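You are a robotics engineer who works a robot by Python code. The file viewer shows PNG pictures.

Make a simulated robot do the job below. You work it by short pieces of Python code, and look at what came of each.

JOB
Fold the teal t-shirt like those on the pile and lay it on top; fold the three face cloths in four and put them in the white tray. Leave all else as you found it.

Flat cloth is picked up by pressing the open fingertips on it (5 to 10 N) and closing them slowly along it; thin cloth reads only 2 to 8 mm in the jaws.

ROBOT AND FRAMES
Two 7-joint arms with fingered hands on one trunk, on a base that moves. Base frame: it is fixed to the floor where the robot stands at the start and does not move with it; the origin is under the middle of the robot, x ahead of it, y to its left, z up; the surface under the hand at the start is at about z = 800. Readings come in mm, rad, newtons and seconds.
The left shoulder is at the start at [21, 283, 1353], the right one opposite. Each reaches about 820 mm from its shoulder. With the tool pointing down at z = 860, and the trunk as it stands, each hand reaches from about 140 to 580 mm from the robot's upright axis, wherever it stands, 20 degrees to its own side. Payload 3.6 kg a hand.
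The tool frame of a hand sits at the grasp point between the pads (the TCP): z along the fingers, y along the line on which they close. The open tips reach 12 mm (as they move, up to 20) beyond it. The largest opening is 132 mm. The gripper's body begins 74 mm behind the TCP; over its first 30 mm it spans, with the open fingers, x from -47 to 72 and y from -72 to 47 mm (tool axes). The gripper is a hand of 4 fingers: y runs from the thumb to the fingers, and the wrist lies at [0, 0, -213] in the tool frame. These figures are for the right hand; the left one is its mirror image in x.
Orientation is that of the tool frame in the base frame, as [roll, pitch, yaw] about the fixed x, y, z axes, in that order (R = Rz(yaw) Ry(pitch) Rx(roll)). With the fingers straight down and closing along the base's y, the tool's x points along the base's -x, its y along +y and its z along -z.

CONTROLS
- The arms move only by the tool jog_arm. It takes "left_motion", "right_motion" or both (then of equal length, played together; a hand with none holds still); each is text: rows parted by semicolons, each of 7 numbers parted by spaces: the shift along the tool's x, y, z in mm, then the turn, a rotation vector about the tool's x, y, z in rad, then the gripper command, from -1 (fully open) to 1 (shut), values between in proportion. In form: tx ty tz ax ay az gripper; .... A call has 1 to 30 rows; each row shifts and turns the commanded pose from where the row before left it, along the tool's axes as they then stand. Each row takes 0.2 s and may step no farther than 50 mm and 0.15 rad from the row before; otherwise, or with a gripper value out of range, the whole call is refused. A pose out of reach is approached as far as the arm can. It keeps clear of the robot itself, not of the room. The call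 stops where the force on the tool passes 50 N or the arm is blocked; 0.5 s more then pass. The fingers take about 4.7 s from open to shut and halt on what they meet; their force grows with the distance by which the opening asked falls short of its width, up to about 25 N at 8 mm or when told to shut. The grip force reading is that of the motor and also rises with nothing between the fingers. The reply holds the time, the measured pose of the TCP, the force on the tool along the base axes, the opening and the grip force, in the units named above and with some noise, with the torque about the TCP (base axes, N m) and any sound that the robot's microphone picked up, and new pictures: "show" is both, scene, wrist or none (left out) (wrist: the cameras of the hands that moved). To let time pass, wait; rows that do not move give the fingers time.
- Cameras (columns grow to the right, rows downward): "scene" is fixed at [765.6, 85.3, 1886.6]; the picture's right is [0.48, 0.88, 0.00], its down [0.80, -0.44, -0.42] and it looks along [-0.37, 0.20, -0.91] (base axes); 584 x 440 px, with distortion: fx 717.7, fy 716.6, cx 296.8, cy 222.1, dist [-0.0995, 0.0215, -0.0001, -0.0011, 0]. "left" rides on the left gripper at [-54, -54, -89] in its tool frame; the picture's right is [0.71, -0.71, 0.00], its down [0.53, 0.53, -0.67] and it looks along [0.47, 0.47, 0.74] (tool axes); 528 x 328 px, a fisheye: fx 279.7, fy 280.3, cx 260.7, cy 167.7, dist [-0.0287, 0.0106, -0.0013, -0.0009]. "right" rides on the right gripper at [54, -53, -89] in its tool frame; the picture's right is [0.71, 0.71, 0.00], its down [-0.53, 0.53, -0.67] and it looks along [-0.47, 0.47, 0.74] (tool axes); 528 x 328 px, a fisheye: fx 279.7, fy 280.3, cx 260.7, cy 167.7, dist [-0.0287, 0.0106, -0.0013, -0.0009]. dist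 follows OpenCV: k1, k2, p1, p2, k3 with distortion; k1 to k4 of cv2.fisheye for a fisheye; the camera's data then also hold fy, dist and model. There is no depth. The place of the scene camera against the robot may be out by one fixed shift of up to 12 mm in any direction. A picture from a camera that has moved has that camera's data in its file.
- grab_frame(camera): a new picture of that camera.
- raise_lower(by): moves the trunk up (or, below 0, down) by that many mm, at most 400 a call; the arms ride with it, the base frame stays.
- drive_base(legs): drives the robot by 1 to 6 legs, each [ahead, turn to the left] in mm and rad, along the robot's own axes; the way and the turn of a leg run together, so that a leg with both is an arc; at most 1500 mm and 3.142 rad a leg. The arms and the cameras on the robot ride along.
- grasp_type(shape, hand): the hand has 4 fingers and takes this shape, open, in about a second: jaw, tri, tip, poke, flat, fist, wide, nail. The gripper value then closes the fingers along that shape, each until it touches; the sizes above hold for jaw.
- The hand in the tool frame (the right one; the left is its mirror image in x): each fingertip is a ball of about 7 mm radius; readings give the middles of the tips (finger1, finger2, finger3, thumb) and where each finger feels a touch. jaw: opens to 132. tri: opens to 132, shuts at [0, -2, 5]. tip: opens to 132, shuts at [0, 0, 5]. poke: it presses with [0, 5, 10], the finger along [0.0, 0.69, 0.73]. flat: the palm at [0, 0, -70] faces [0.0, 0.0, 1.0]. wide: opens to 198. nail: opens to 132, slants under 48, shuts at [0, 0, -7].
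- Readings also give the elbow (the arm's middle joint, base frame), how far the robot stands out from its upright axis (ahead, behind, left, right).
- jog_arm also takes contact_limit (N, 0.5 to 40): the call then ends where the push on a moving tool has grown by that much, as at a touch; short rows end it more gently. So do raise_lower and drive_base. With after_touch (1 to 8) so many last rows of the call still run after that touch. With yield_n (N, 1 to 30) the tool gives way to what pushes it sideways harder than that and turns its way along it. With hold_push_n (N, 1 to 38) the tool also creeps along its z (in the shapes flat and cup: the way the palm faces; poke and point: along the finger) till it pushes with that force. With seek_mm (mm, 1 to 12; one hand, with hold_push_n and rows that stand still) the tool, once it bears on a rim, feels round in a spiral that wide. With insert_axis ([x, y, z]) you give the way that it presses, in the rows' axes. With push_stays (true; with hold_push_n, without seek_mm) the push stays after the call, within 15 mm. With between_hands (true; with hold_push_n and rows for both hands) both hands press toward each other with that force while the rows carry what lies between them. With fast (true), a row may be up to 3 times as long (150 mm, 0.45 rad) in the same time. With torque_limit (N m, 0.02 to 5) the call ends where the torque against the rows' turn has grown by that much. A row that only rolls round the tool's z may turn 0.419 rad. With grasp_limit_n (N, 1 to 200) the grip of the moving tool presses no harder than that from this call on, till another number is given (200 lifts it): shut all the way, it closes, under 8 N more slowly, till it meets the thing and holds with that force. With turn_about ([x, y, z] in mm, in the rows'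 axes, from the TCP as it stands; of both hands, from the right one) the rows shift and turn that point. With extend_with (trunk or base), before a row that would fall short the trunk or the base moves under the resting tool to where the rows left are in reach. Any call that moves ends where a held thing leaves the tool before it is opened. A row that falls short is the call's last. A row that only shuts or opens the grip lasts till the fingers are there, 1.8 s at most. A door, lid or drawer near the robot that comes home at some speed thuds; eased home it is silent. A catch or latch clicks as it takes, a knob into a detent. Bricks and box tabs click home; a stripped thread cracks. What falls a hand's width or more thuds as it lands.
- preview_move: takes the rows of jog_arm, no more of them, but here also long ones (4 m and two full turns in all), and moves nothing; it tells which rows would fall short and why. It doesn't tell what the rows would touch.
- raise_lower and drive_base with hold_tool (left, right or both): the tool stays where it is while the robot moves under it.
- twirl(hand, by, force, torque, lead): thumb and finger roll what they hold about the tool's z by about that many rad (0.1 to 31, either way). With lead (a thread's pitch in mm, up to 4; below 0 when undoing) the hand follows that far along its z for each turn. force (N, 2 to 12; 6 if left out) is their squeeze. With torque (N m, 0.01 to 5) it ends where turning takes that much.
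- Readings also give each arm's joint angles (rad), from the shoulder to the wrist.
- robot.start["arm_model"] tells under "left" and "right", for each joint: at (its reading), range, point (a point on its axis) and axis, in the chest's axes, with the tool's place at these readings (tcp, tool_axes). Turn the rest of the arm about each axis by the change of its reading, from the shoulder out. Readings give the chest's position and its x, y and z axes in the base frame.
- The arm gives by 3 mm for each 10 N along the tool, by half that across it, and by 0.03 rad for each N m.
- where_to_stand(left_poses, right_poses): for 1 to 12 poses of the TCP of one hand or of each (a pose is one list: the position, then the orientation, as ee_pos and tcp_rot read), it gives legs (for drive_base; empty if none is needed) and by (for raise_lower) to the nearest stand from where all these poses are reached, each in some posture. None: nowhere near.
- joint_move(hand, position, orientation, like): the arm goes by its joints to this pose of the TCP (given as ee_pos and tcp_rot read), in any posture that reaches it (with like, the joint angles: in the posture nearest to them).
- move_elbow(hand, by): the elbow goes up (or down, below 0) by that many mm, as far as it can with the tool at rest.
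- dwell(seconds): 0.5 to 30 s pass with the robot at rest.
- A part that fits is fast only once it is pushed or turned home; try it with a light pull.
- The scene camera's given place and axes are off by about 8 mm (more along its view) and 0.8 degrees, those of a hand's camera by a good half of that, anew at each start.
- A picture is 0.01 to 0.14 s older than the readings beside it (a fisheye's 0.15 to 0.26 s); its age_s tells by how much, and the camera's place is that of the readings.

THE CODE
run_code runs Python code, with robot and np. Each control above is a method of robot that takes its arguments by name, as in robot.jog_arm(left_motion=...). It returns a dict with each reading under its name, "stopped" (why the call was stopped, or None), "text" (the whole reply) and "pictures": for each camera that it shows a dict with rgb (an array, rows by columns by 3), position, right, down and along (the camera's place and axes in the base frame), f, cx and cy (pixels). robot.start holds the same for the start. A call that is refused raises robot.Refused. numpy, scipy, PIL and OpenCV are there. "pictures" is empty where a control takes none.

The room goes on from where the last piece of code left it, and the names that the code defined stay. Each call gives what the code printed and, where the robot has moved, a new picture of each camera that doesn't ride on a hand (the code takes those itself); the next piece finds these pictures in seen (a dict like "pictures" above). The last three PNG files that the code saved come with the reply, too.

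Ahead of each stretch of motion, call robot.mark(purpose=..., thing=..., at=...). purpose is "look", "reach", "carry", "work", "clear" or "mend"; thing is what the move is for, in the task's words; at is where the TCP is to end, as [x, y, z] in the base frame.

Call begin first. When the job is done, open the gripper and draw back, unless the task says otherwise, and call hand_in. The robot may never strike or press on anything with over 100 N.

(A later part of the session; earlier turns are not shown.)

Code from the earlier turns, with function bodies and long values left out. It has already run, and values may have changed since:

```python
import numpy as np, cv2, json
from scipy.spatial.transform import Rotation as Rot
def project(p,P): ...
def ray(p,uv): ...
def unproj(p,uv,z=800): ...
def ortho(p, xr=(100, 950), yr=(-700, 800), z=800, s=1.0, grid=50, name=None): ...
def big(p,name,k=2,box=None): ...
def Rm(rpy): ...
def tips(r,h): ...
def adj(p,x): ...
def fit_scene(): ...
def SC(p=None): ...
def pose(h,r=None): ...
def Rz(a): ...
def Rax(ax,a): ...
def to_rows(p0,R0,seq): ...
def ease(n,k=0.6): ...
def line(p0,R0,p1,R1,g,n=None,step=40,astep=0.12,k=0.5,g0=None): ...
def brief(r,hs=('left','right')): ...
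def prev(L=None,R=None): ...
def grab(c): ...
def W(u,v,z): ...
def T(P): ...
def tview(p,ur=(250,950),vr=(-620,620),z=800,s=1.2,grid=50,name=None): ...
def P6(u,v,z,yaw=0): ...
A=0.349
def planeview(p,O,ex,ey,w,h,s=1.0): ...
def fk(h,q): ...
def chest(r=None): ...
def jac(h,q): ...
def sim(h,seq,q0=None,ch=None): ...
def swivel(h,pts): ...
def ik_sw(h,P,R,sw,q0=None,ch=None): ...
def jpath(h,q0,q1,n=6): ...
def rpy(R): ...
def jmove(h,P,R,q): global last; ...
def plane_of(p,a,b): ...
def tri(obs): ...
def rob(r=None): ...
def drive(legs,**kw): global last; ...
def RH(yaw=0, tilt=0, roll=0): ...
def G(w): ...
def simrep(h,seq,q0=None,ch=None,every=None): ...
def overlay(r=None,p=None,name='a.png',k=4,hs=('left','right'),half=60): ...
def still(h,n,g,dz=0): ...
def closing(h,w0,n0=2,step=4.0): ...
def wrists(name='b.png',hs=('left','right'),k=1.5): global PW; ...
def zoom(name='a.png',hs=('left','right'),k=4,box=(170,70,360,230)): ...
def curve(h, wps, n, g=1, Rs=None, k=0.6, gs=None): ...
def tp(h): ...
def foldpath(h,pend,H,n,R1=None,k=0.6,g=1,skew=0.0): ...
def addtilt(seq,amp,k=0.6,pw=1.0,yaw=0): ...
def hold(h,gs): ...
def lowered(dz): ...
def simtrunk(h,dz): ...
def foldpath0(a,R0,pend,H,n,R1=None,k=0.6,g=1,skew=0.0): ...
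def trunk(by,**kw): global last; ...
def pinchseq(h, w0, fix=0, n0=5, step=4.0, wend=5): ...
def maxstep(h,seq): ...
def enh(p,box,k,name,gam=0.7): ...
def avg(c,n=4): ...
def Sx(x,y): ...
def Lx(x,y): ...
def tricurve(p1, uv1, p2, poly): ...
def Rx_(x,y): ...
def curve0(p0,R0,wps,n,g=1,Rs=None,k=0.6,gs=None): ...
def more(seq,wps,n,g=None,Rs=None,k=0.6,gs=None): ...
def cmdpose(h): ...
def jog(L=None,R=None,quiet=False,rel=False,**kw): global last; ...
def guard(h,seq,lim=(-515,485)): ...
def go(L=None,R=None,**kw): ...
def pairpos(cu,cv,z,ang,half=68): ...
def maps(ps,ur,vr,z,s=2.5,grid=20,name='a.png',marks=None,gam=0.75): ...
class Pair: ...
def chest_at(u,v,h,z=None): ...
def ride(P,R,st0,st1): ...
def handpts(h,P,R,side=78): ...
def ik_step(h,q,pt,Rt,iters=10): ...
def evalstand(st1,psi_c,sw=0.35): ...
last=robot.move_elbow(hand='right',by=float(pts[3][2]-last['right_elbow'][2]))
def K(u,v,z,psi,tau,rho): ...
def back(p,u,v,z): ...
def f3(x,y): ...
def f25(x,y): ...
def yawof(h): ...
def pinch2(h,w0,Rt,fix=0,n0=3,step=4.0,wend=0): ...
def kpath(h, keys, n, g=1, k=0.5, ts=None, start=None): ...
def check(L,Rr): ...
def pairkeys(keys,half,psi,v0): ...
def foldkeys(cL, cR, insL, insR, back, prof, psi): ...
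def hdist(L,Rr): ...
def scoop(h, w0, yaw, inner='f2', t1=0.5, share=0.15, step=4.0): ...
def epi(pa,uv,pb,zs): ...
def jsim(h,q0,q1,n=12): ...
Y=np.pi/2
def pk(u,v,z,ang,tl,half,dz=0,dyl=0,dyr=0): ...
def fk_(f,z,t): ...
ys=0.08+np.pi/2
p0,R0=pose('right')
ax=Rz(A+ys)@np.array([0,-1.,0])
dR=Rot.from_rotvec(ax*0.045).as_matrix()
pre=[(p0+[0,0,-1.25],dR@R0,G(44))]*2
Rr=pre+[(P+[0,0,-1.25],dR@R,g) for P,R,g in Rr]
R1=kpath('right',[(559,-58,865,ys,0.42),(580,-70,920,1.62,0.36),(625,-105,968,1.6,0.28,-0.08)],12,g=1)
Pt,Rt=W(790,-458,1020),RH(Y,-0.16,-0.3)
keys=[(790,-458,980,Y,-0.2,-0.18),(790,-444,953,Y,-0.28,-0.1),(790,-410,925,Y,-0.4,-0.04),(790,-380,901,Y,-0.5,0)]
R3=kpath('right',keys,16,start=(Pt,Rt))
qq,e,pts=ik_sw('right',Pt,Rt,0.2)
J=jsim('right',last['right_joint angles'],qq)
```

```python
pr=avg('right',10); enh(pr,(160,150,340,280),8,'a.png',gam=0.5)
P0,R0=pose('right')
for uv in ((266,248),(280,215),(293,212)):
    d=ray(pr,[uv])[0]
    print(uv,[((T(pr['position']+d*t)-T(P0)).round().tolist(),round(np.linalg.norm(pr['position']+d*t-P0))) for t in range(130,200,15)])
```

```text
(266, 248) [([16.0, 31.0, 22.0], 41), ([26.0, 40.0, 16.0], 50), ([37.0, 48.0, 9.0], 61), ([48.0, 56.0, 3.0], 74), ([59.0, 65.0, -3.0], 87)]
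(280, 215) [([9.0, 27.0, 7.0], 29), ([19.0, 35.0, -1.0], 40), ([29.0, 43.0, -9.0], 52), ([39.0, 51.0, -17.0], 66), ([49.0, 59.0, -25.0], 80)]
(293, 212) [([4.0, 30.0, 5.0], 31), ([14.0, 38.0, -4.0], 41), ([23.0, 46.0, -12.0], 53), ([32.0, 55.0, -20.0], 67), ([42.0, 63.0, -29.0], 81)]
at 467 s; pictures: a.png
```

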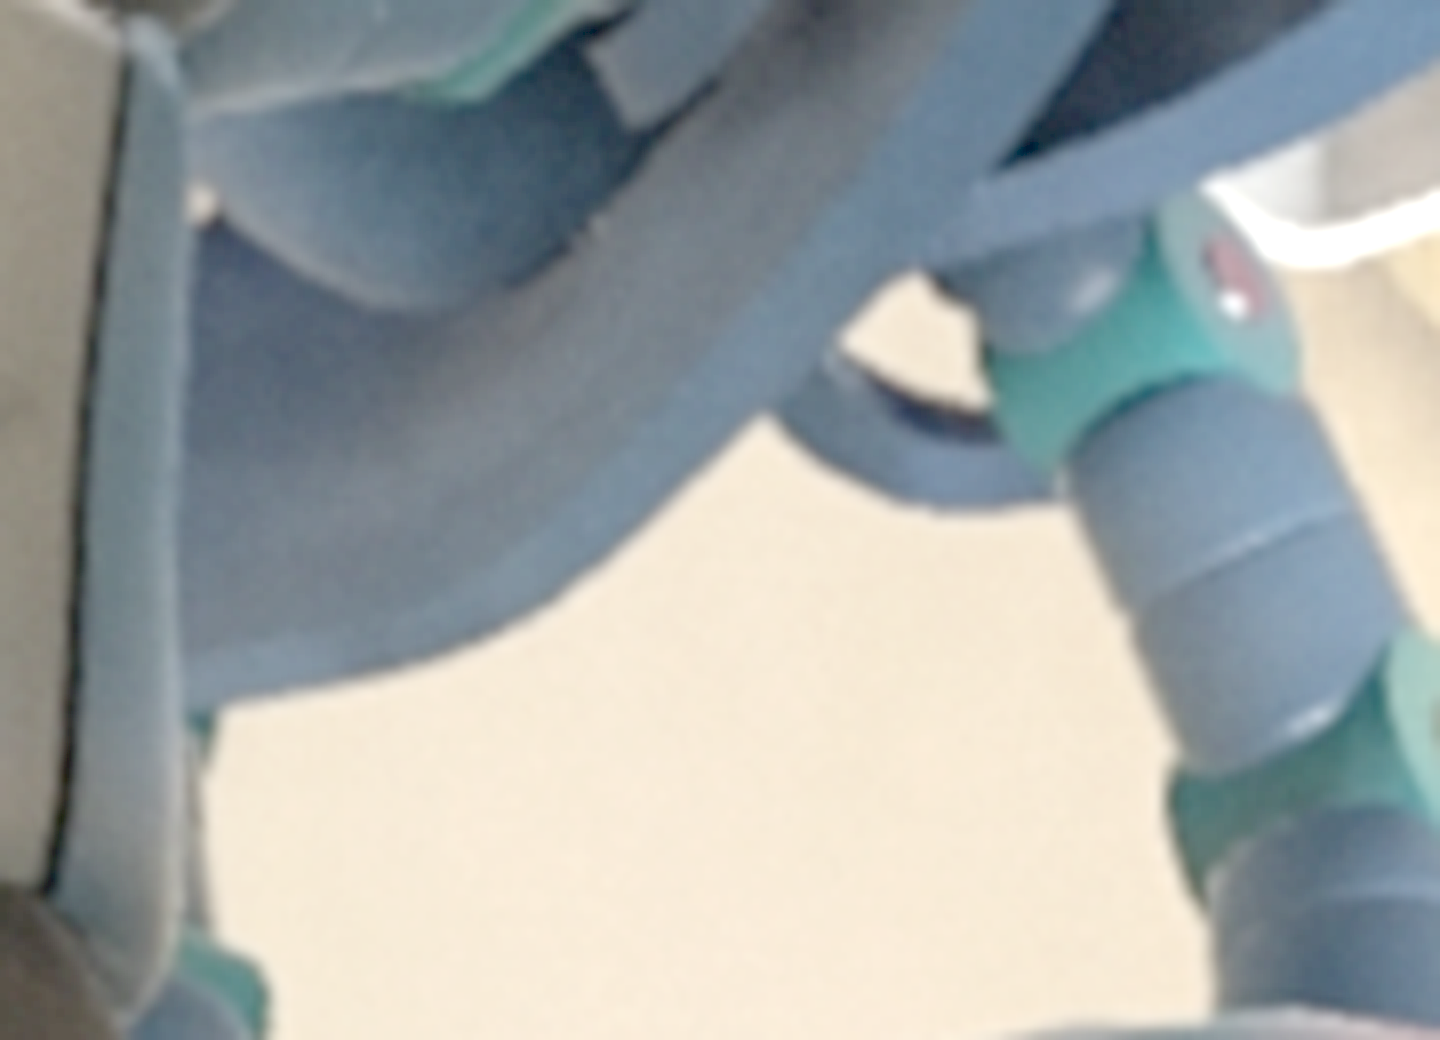

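```python
for roll in (0.0,0.1,0.2):
    R3=kpath('right',[(796,-456,995,Y,-0.12,-0.1+roll*0.3),(802,-452,972,Y,-0.1,roll)],8)
    R4=kpath('right',[(802,-440,950,Y,-0.15,roll+0.05),(798,-410,925,Y,-0.28,roll+0.05),(793,-380,901,Y,-0.42,roll*0.6),(790,-365,884,Y,-0.5,0)],16,start=R3[-1][:2])
    print(roll,check(None,R3+R4))
```

```text
right n 24 maxerr 0.0 elbow v -489.0 -386.0 z min 1072.0 end elbow [ 529. -386. 1097.] margins [1.66 0.72 2.32 0.86 2.49 0.04 1.54]
   (np.float64(10.3), np.float64(0.062))
every row is in reach
0.0 True
right n 24 maxerr 0.0 elbow v -496.0 -392.0 z min 1072.0 end elbow [ 533. -392. 1101.] margins [1.66 0.75 2.25 0.84 2.42 0.04 1.54]
   (np.float64(10.3), np.float64(0.071))
every row is in reach
0.1 True
right n 24 maxerr 0.0 elbow v -501.0 -398.0 z min 1073.0 end elbow [ 537. -398. 1106.] margins [1.67 0.79 2.17 0.6  2.33 0.04 1.55]
   (np.float64(10.3), np.float64(0.08))
every row is in reach
0.2 True
at 467 s; pictures: scene
```

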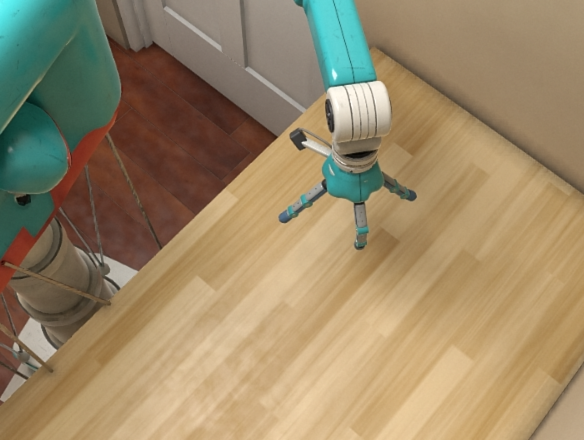

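```python
roll=0.12
R3=kpath('right',[(795,-456,997,Y,-0.12,-0.07),(800,-453,976,Y,-0.08,roll)],8)
if check(None,R3):
    go(None,R3)
    robot.dwell(seconds=0.5)
    pr=avg('right',6); enh(pr,(100,0,460,300),4,'b.png',gam=0.6)
```

```text
right n 8 maxerr 0.0 elbow v -500.0 -476.0 z min 1072.0 end elbow [ 544. -481. 1137.] margins [1.66 0.89 2.34 0.9  2.35 0.04 1.54]
   (np.float64(7.1), np.float64(0.071))
every row is in reach
t 468.5 stopped: None
  right [ 800.2 -452.1  976.4] F [-0.4 -0.5 -0.1] open 18.9 gf 24.8 elbow [ 543. -465. 1128.]
at 470 s; pictures: scene, b.png
```

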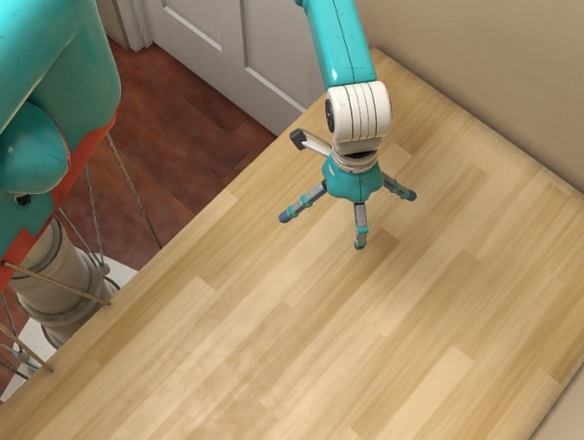

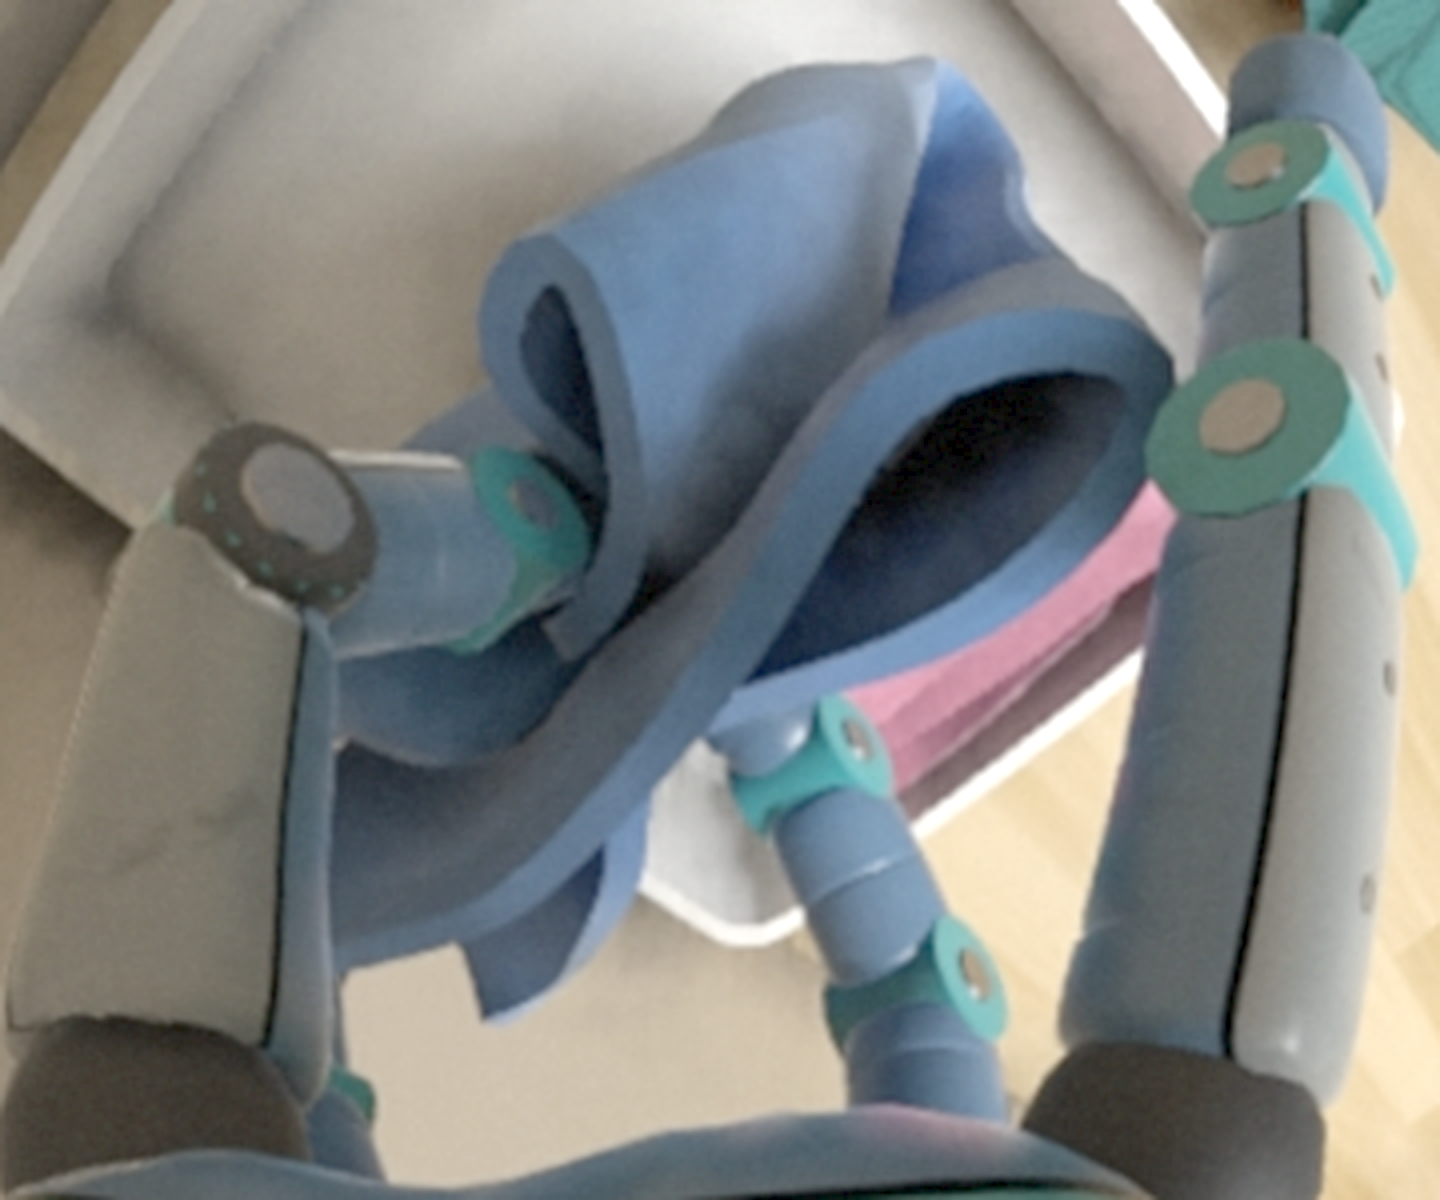

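```python
R4=kpath('right',[(801,-441,952,Y,-0.14,0.16),(798,-412,926,Y,-0.26,0.16),(794,-385,904,Y,-0.38,0.1)],12)
if check(None,R4):
    go(None,R4)
    pr=avg('right',4); big(pr,'b.png',3)
    tview(pr,ur=(660,930),vr=(-570,-290),z=868,s=2.5,grid=20,name='a.png')
```

```text
right n 12 maxerr 0.0 elbow v -472.0 -407.0 z min 1116.0 end elbow [ 544. -407. 1116.] margins [1.89 0.81 2.35 0.83 2.41 0.04 1.61]
   (np.float64(11.1), np.float64(0.036))
every row is in reach
t 472.5 stopped: None
  right [ 794.3 -385.1  903.9] F [ 0.2 -0.2  0.4] open 19.1 gf 24.6 elbow [ 541. -399. 1112.]
at 473 s; pictures: scene, b.png, a.png
```

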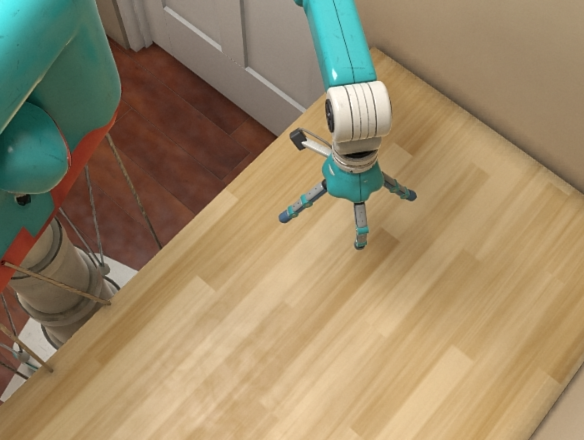

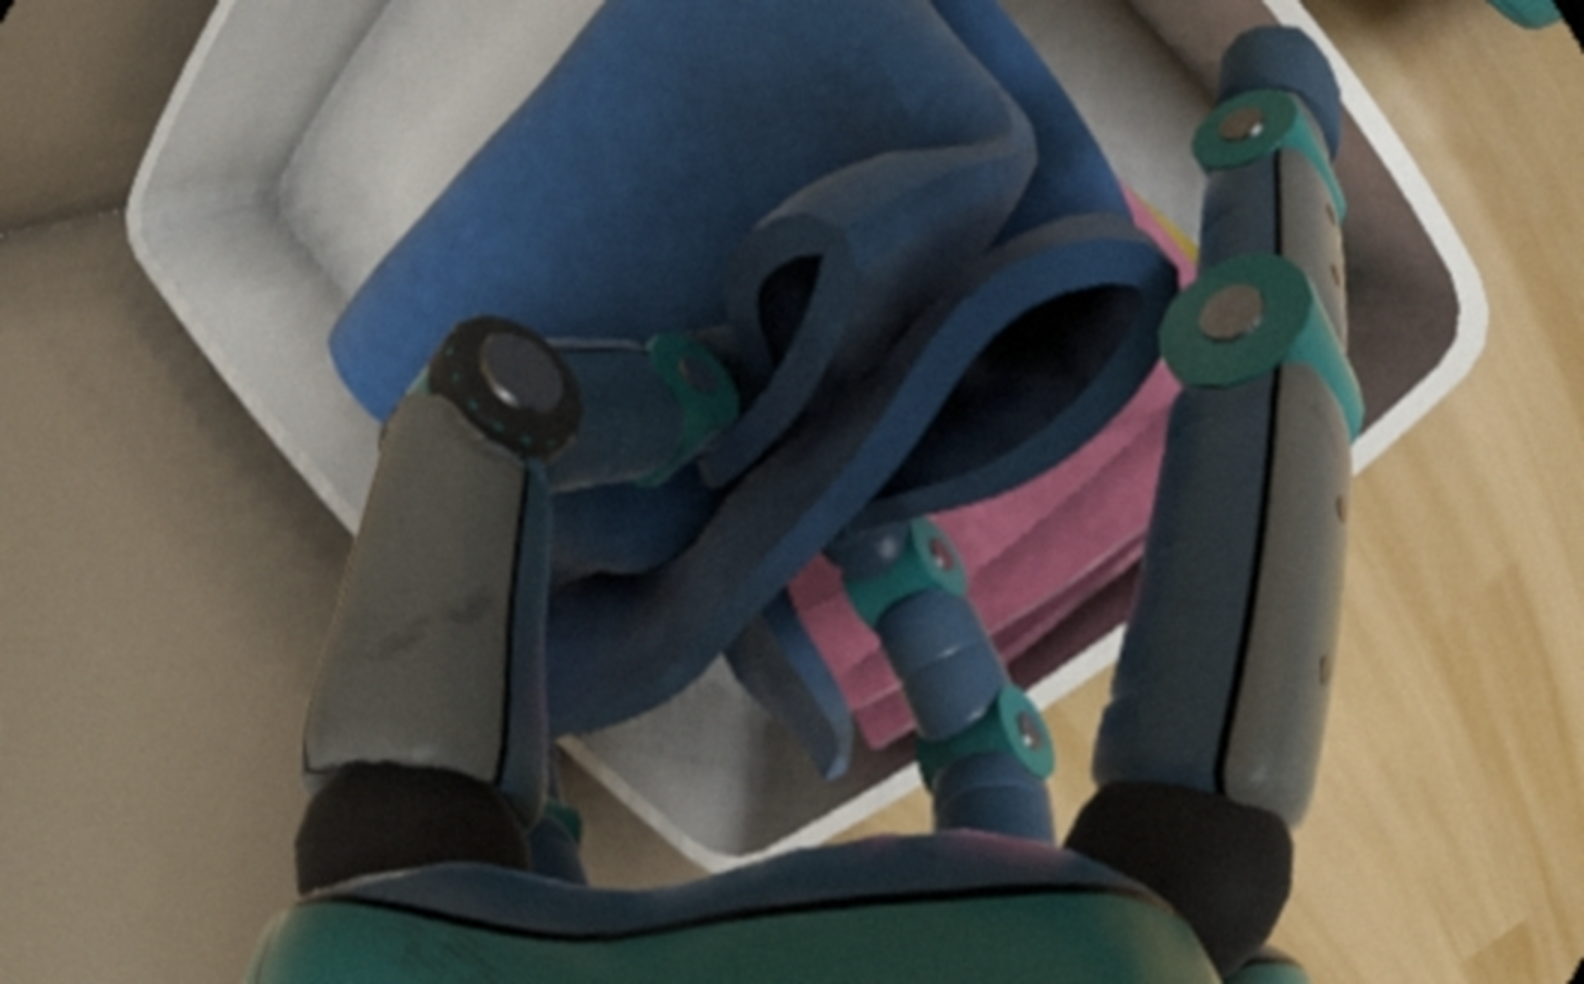

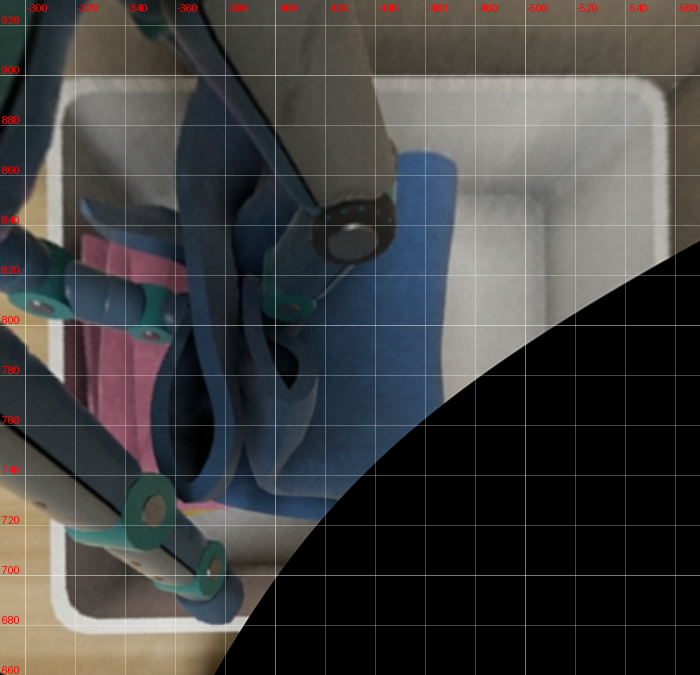

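```python
R4=kpath('right',[(790,-374,892,Y,-0.45,0.07),(787,-366,882,Y,-0.5,0.03)],6)
if check(None,R4):
    go(None,R4,contact_limit=3)
    pr=avg('right',4); big(pr,'b.png',3)
    tview(pr,ur=(660,930),vr=(-570,-290),z=868,s=2.5,grid=20,name='a.png')
```

```text
right n 6 maxerr 0.0 elbow v -396.0 -382.0 z min 1099.0 end elbow [ 531. -382. 1099.] margins [1.91 0.71 2.34 0.82 2.75 0.16 1.78]
   (np.float64(6.2), np.float64(0.03))
every row is in reach
t 474.5 stopped: None
  right [ 787.  -366.4  881.9] F [-0.1 -0.1  0.6] open 19.1 gf 25.2 elbow [ 531. -383. 1100.]
at 474 s; pictures: scene, b.png, a.png
```

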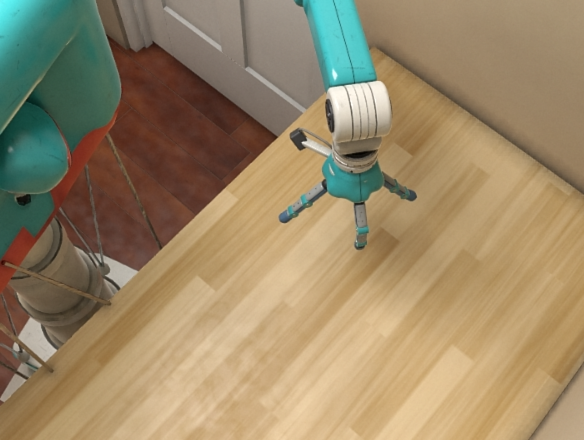

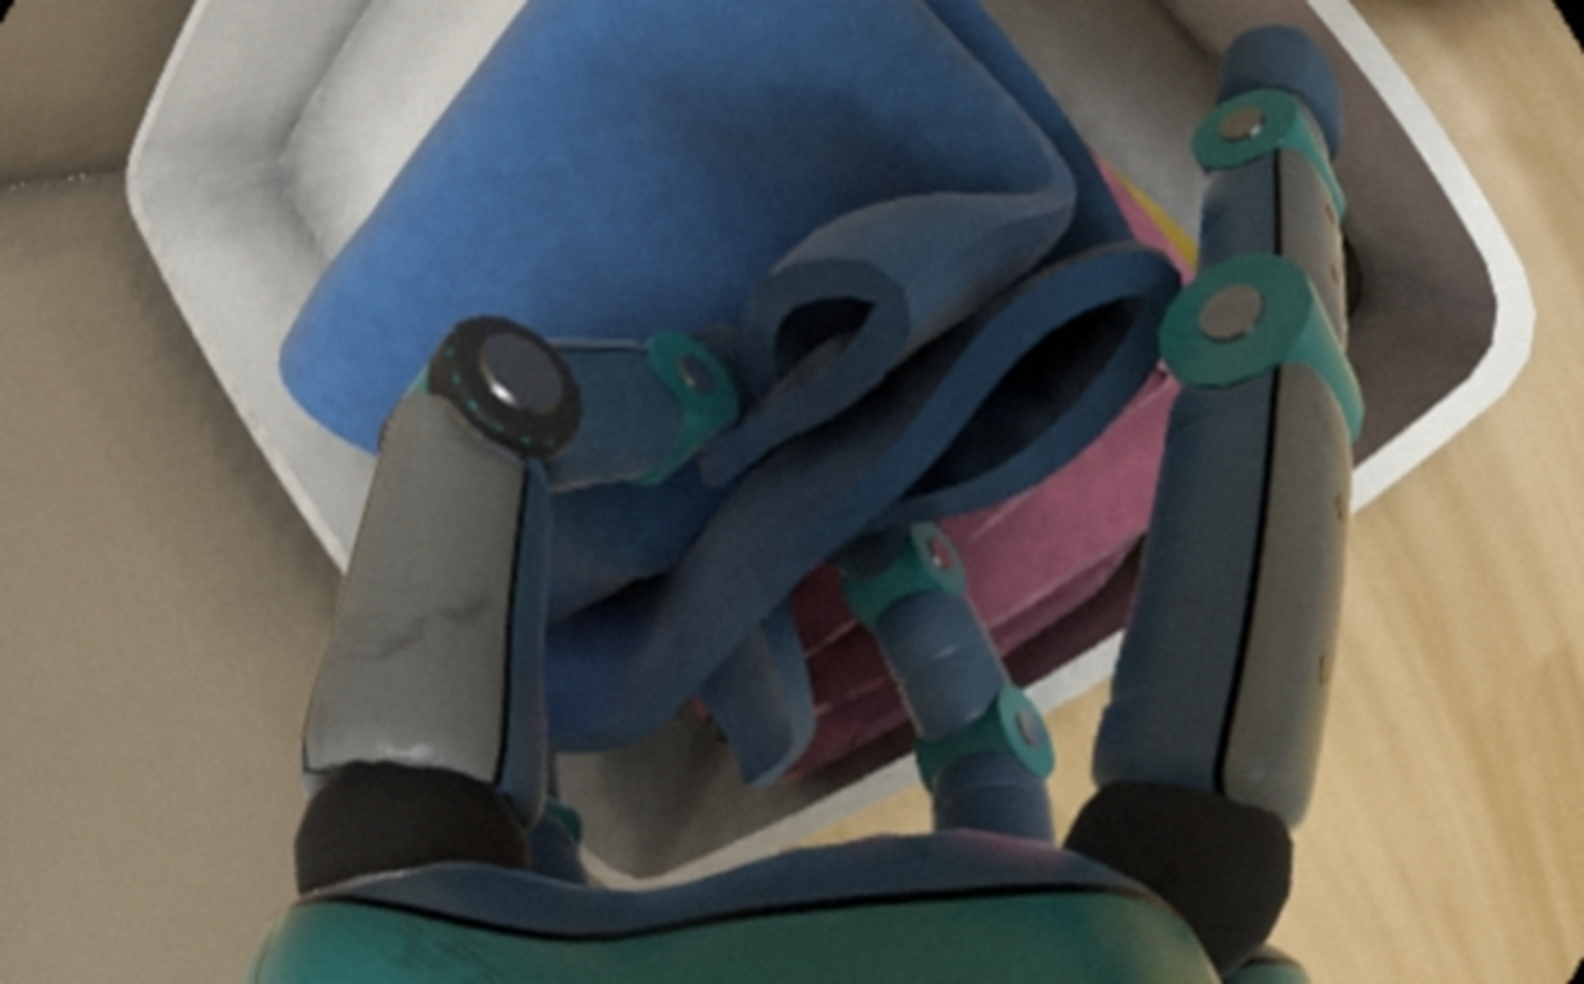

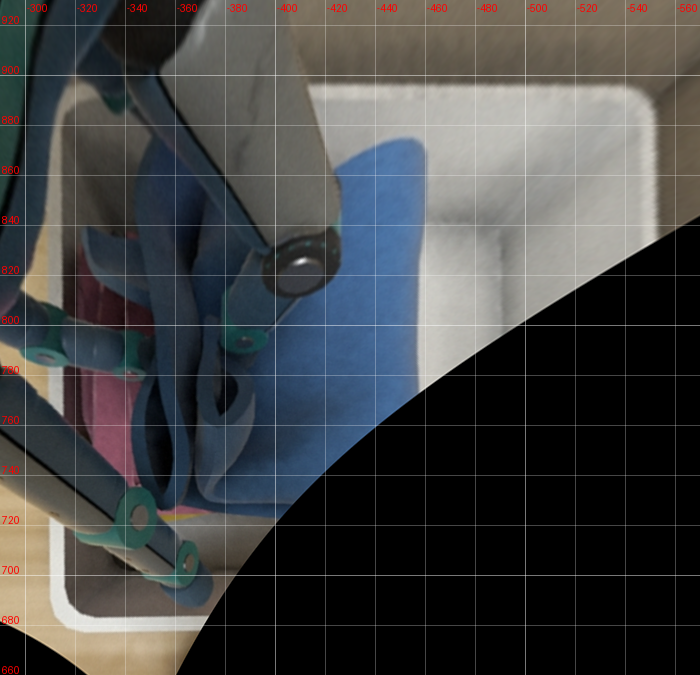

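```python
p0,R0=cmdpose('right'); a=T(p0)
s=[(W(*(a+[0,dv,dz])),R0,G(w)) for dv,dz,w in ((1,0,20),(2,2,26),(3,5,32),(4,8,37))]
s+=kpath('right',[(787,-348,895,Y,-0.35,0),(787,-332,905,Y,-0.2,0),(782,-335,935,1.45,-0.05,-0.05),(765,-365,975,1.15,0.12,-0.1)],16,g=[G(37)]*9+list(np.linspace(G(37),G(90),7)),start=s[-1][:2],ts=[0.2,0.4,0.65,1],k=0.4)
if check(None,s):
    robot.mark(purpose='clear',thing='blue face cloth',at=[float(x) for x in s[-1][0]]); go(None,s)
    pr=avg('right',4); big(pr,'b.png',3)
    tview(pr,ur=(660,930),vr=(-570,-290),z=868,s=2.5,grid=20,name='a.png')
```

```text
right n 20 maxerr 0.0 elbow v -447.0 -380.0 z min 1058.0 end elbow [ 484. -447. 1058.] margins [1.66 0.71 2.34 0.81 2.49 0.04 1.82]
   (np.float64(10.5), np.float64(0.072))
every row is in reach
t 478.8 stopped: None
  right [ 764.3 -365.6  974.8] F [-0.5  0.1  0. ] open 88.7 gf 0.1 elbow [ 480. -430. 1052.]
at 479 s; pictures: scene, b.png, a.png
```

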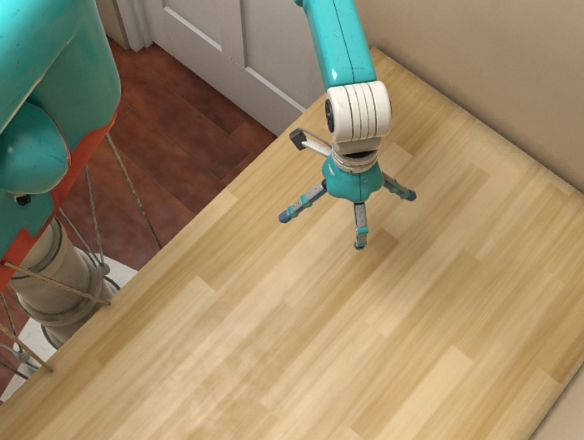

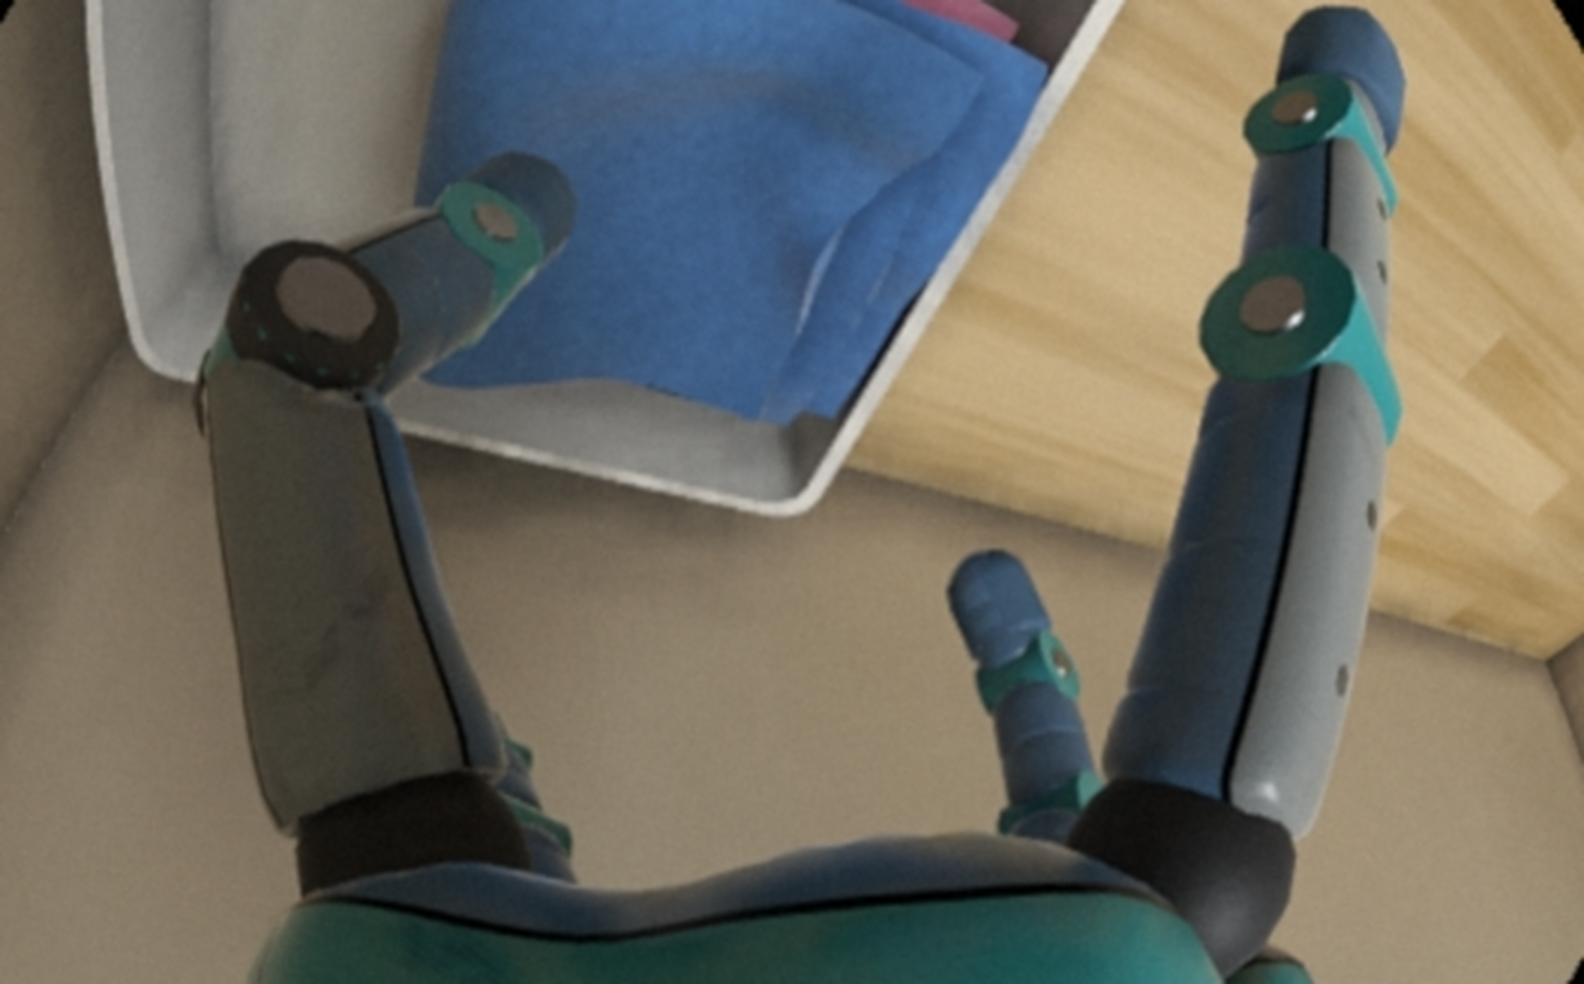

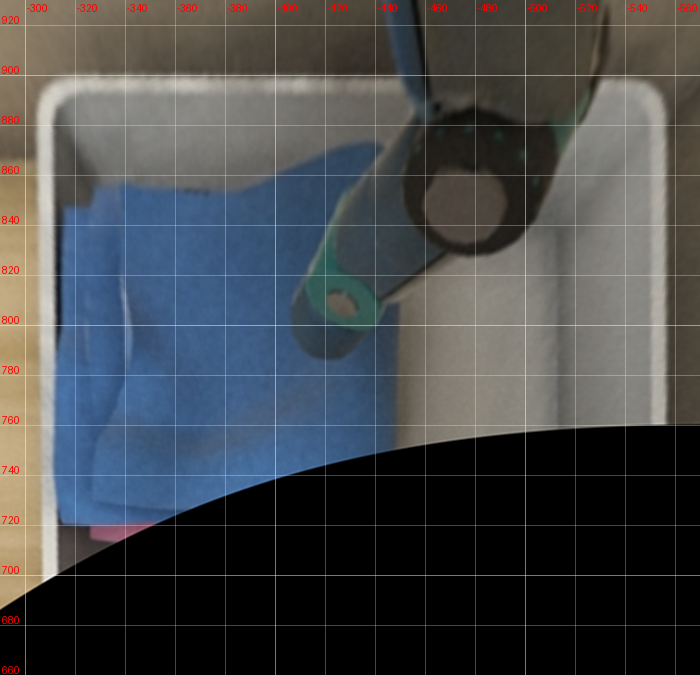

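```python
Rr=kpath('right',[(690,-300,985,0.5,0.2,-0.05),(570,-235,985,-0.25,0.3,0)],18,g=list(np.linspace(G(90),-1,18)),ts=[0.45,1])
pL,RL=cmdpose('left'); L=[(pL,RL,g) for g in np.linspace(G(100),-1,18)]
if check(L,Rr):
    robot.mark(purpose='clear',thing='white tray',at=[float(x) for x in Rr[-1][0]]); go(L,Rr)
    pr=avg('right',6); big(pr,'b.png',3); PF=pr
    tview(pr,ur=(380,940),vr=(-610,-250),z=865,s=1.8,grid=20,name='a.png')
```

```text
left n 18 maxerr 0.0 elbow v 391.0 391.0 z min 1156.0 end elbow [ 249.  391. 1156.] margins [1.87 1.27 1.7  0.66 1.76 0.54 2.97]
   (0, 0)
right n 18 maxerr 0.0 elbow v -511.0 -452.0 z min 1054.0 end elbow [ 524. -500. 1119.] margins [1.56 0.8  1.65 0.23 2.13 0.04 1.14]
   (np.float64(16.8), np.float64(0.101))
  dist [625. 597. 561. 522. 488. 464.]
every row is in reach
t 482.9 stopped: None
  left [519.  215.  948.5] F [-0.2  0.2 -0.6] open 131.3 gf 0.1 elbow [ 249.  391. 1156.]
  right [ 569.4 -236.1  986.2] F [ 0.1 -0.4  0.4] open 132.0 gf 0.1 elbow [ 515. -497. 1106.]
at 483 s; pictures: scene, b.png, a.png
```

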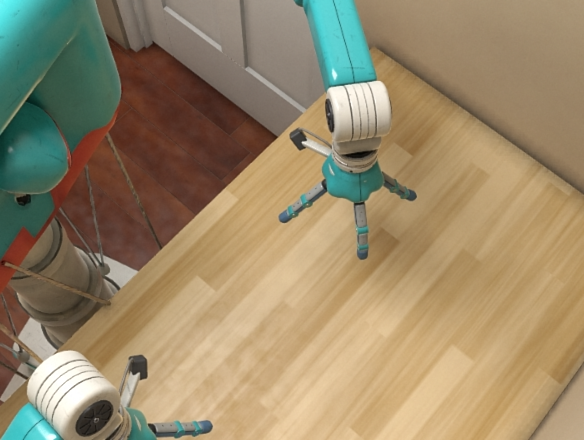

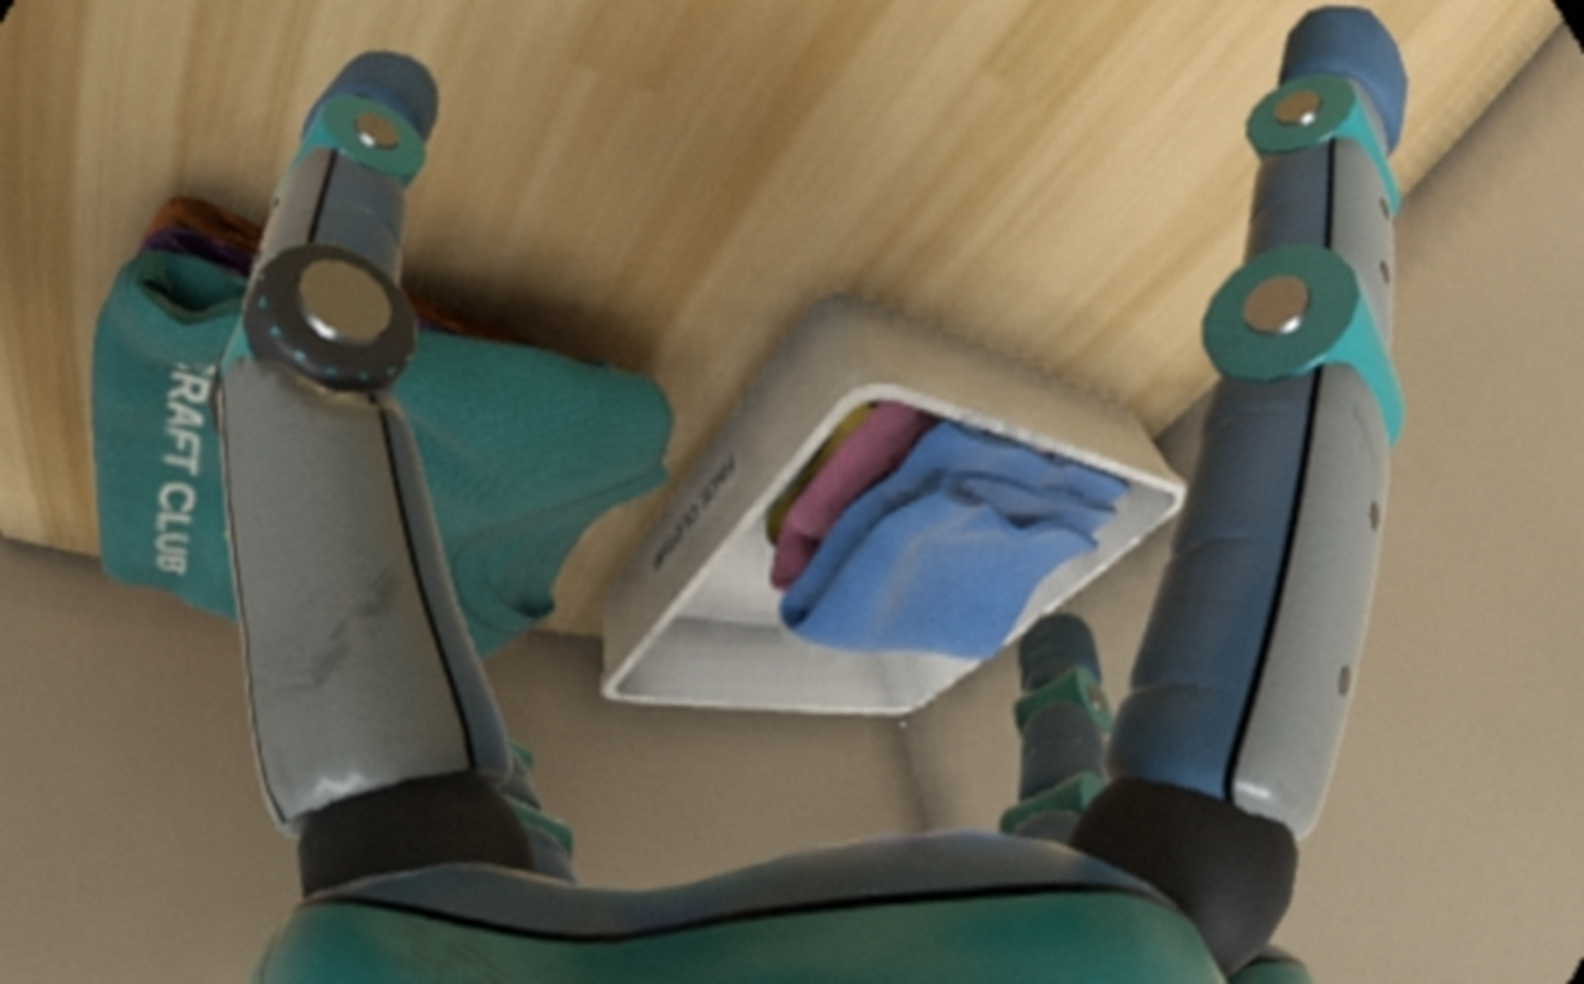

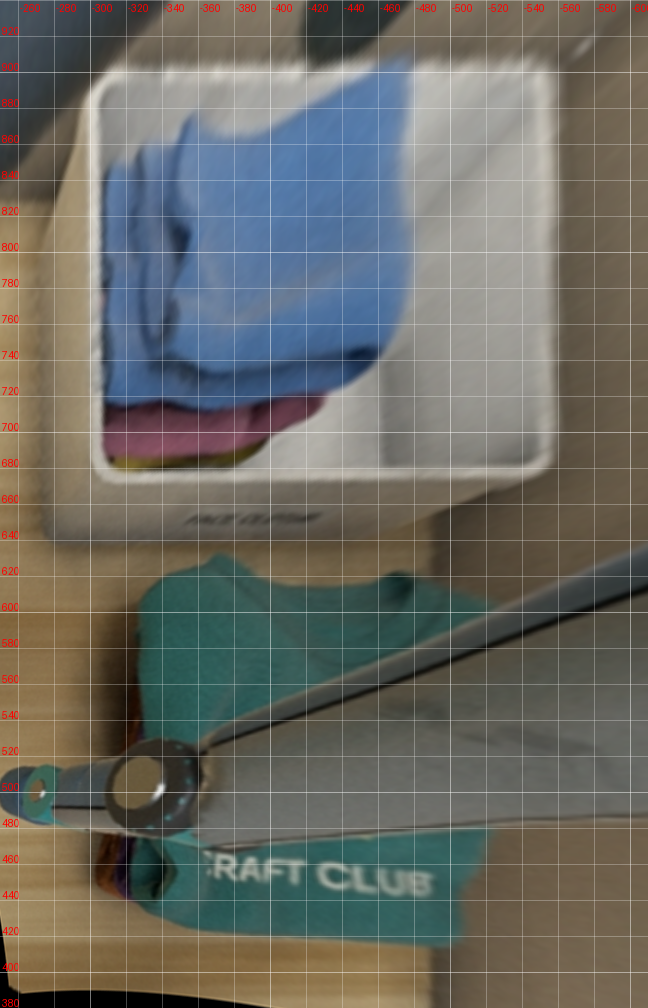

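Request:
hand_in()

```text
Handed in.
```

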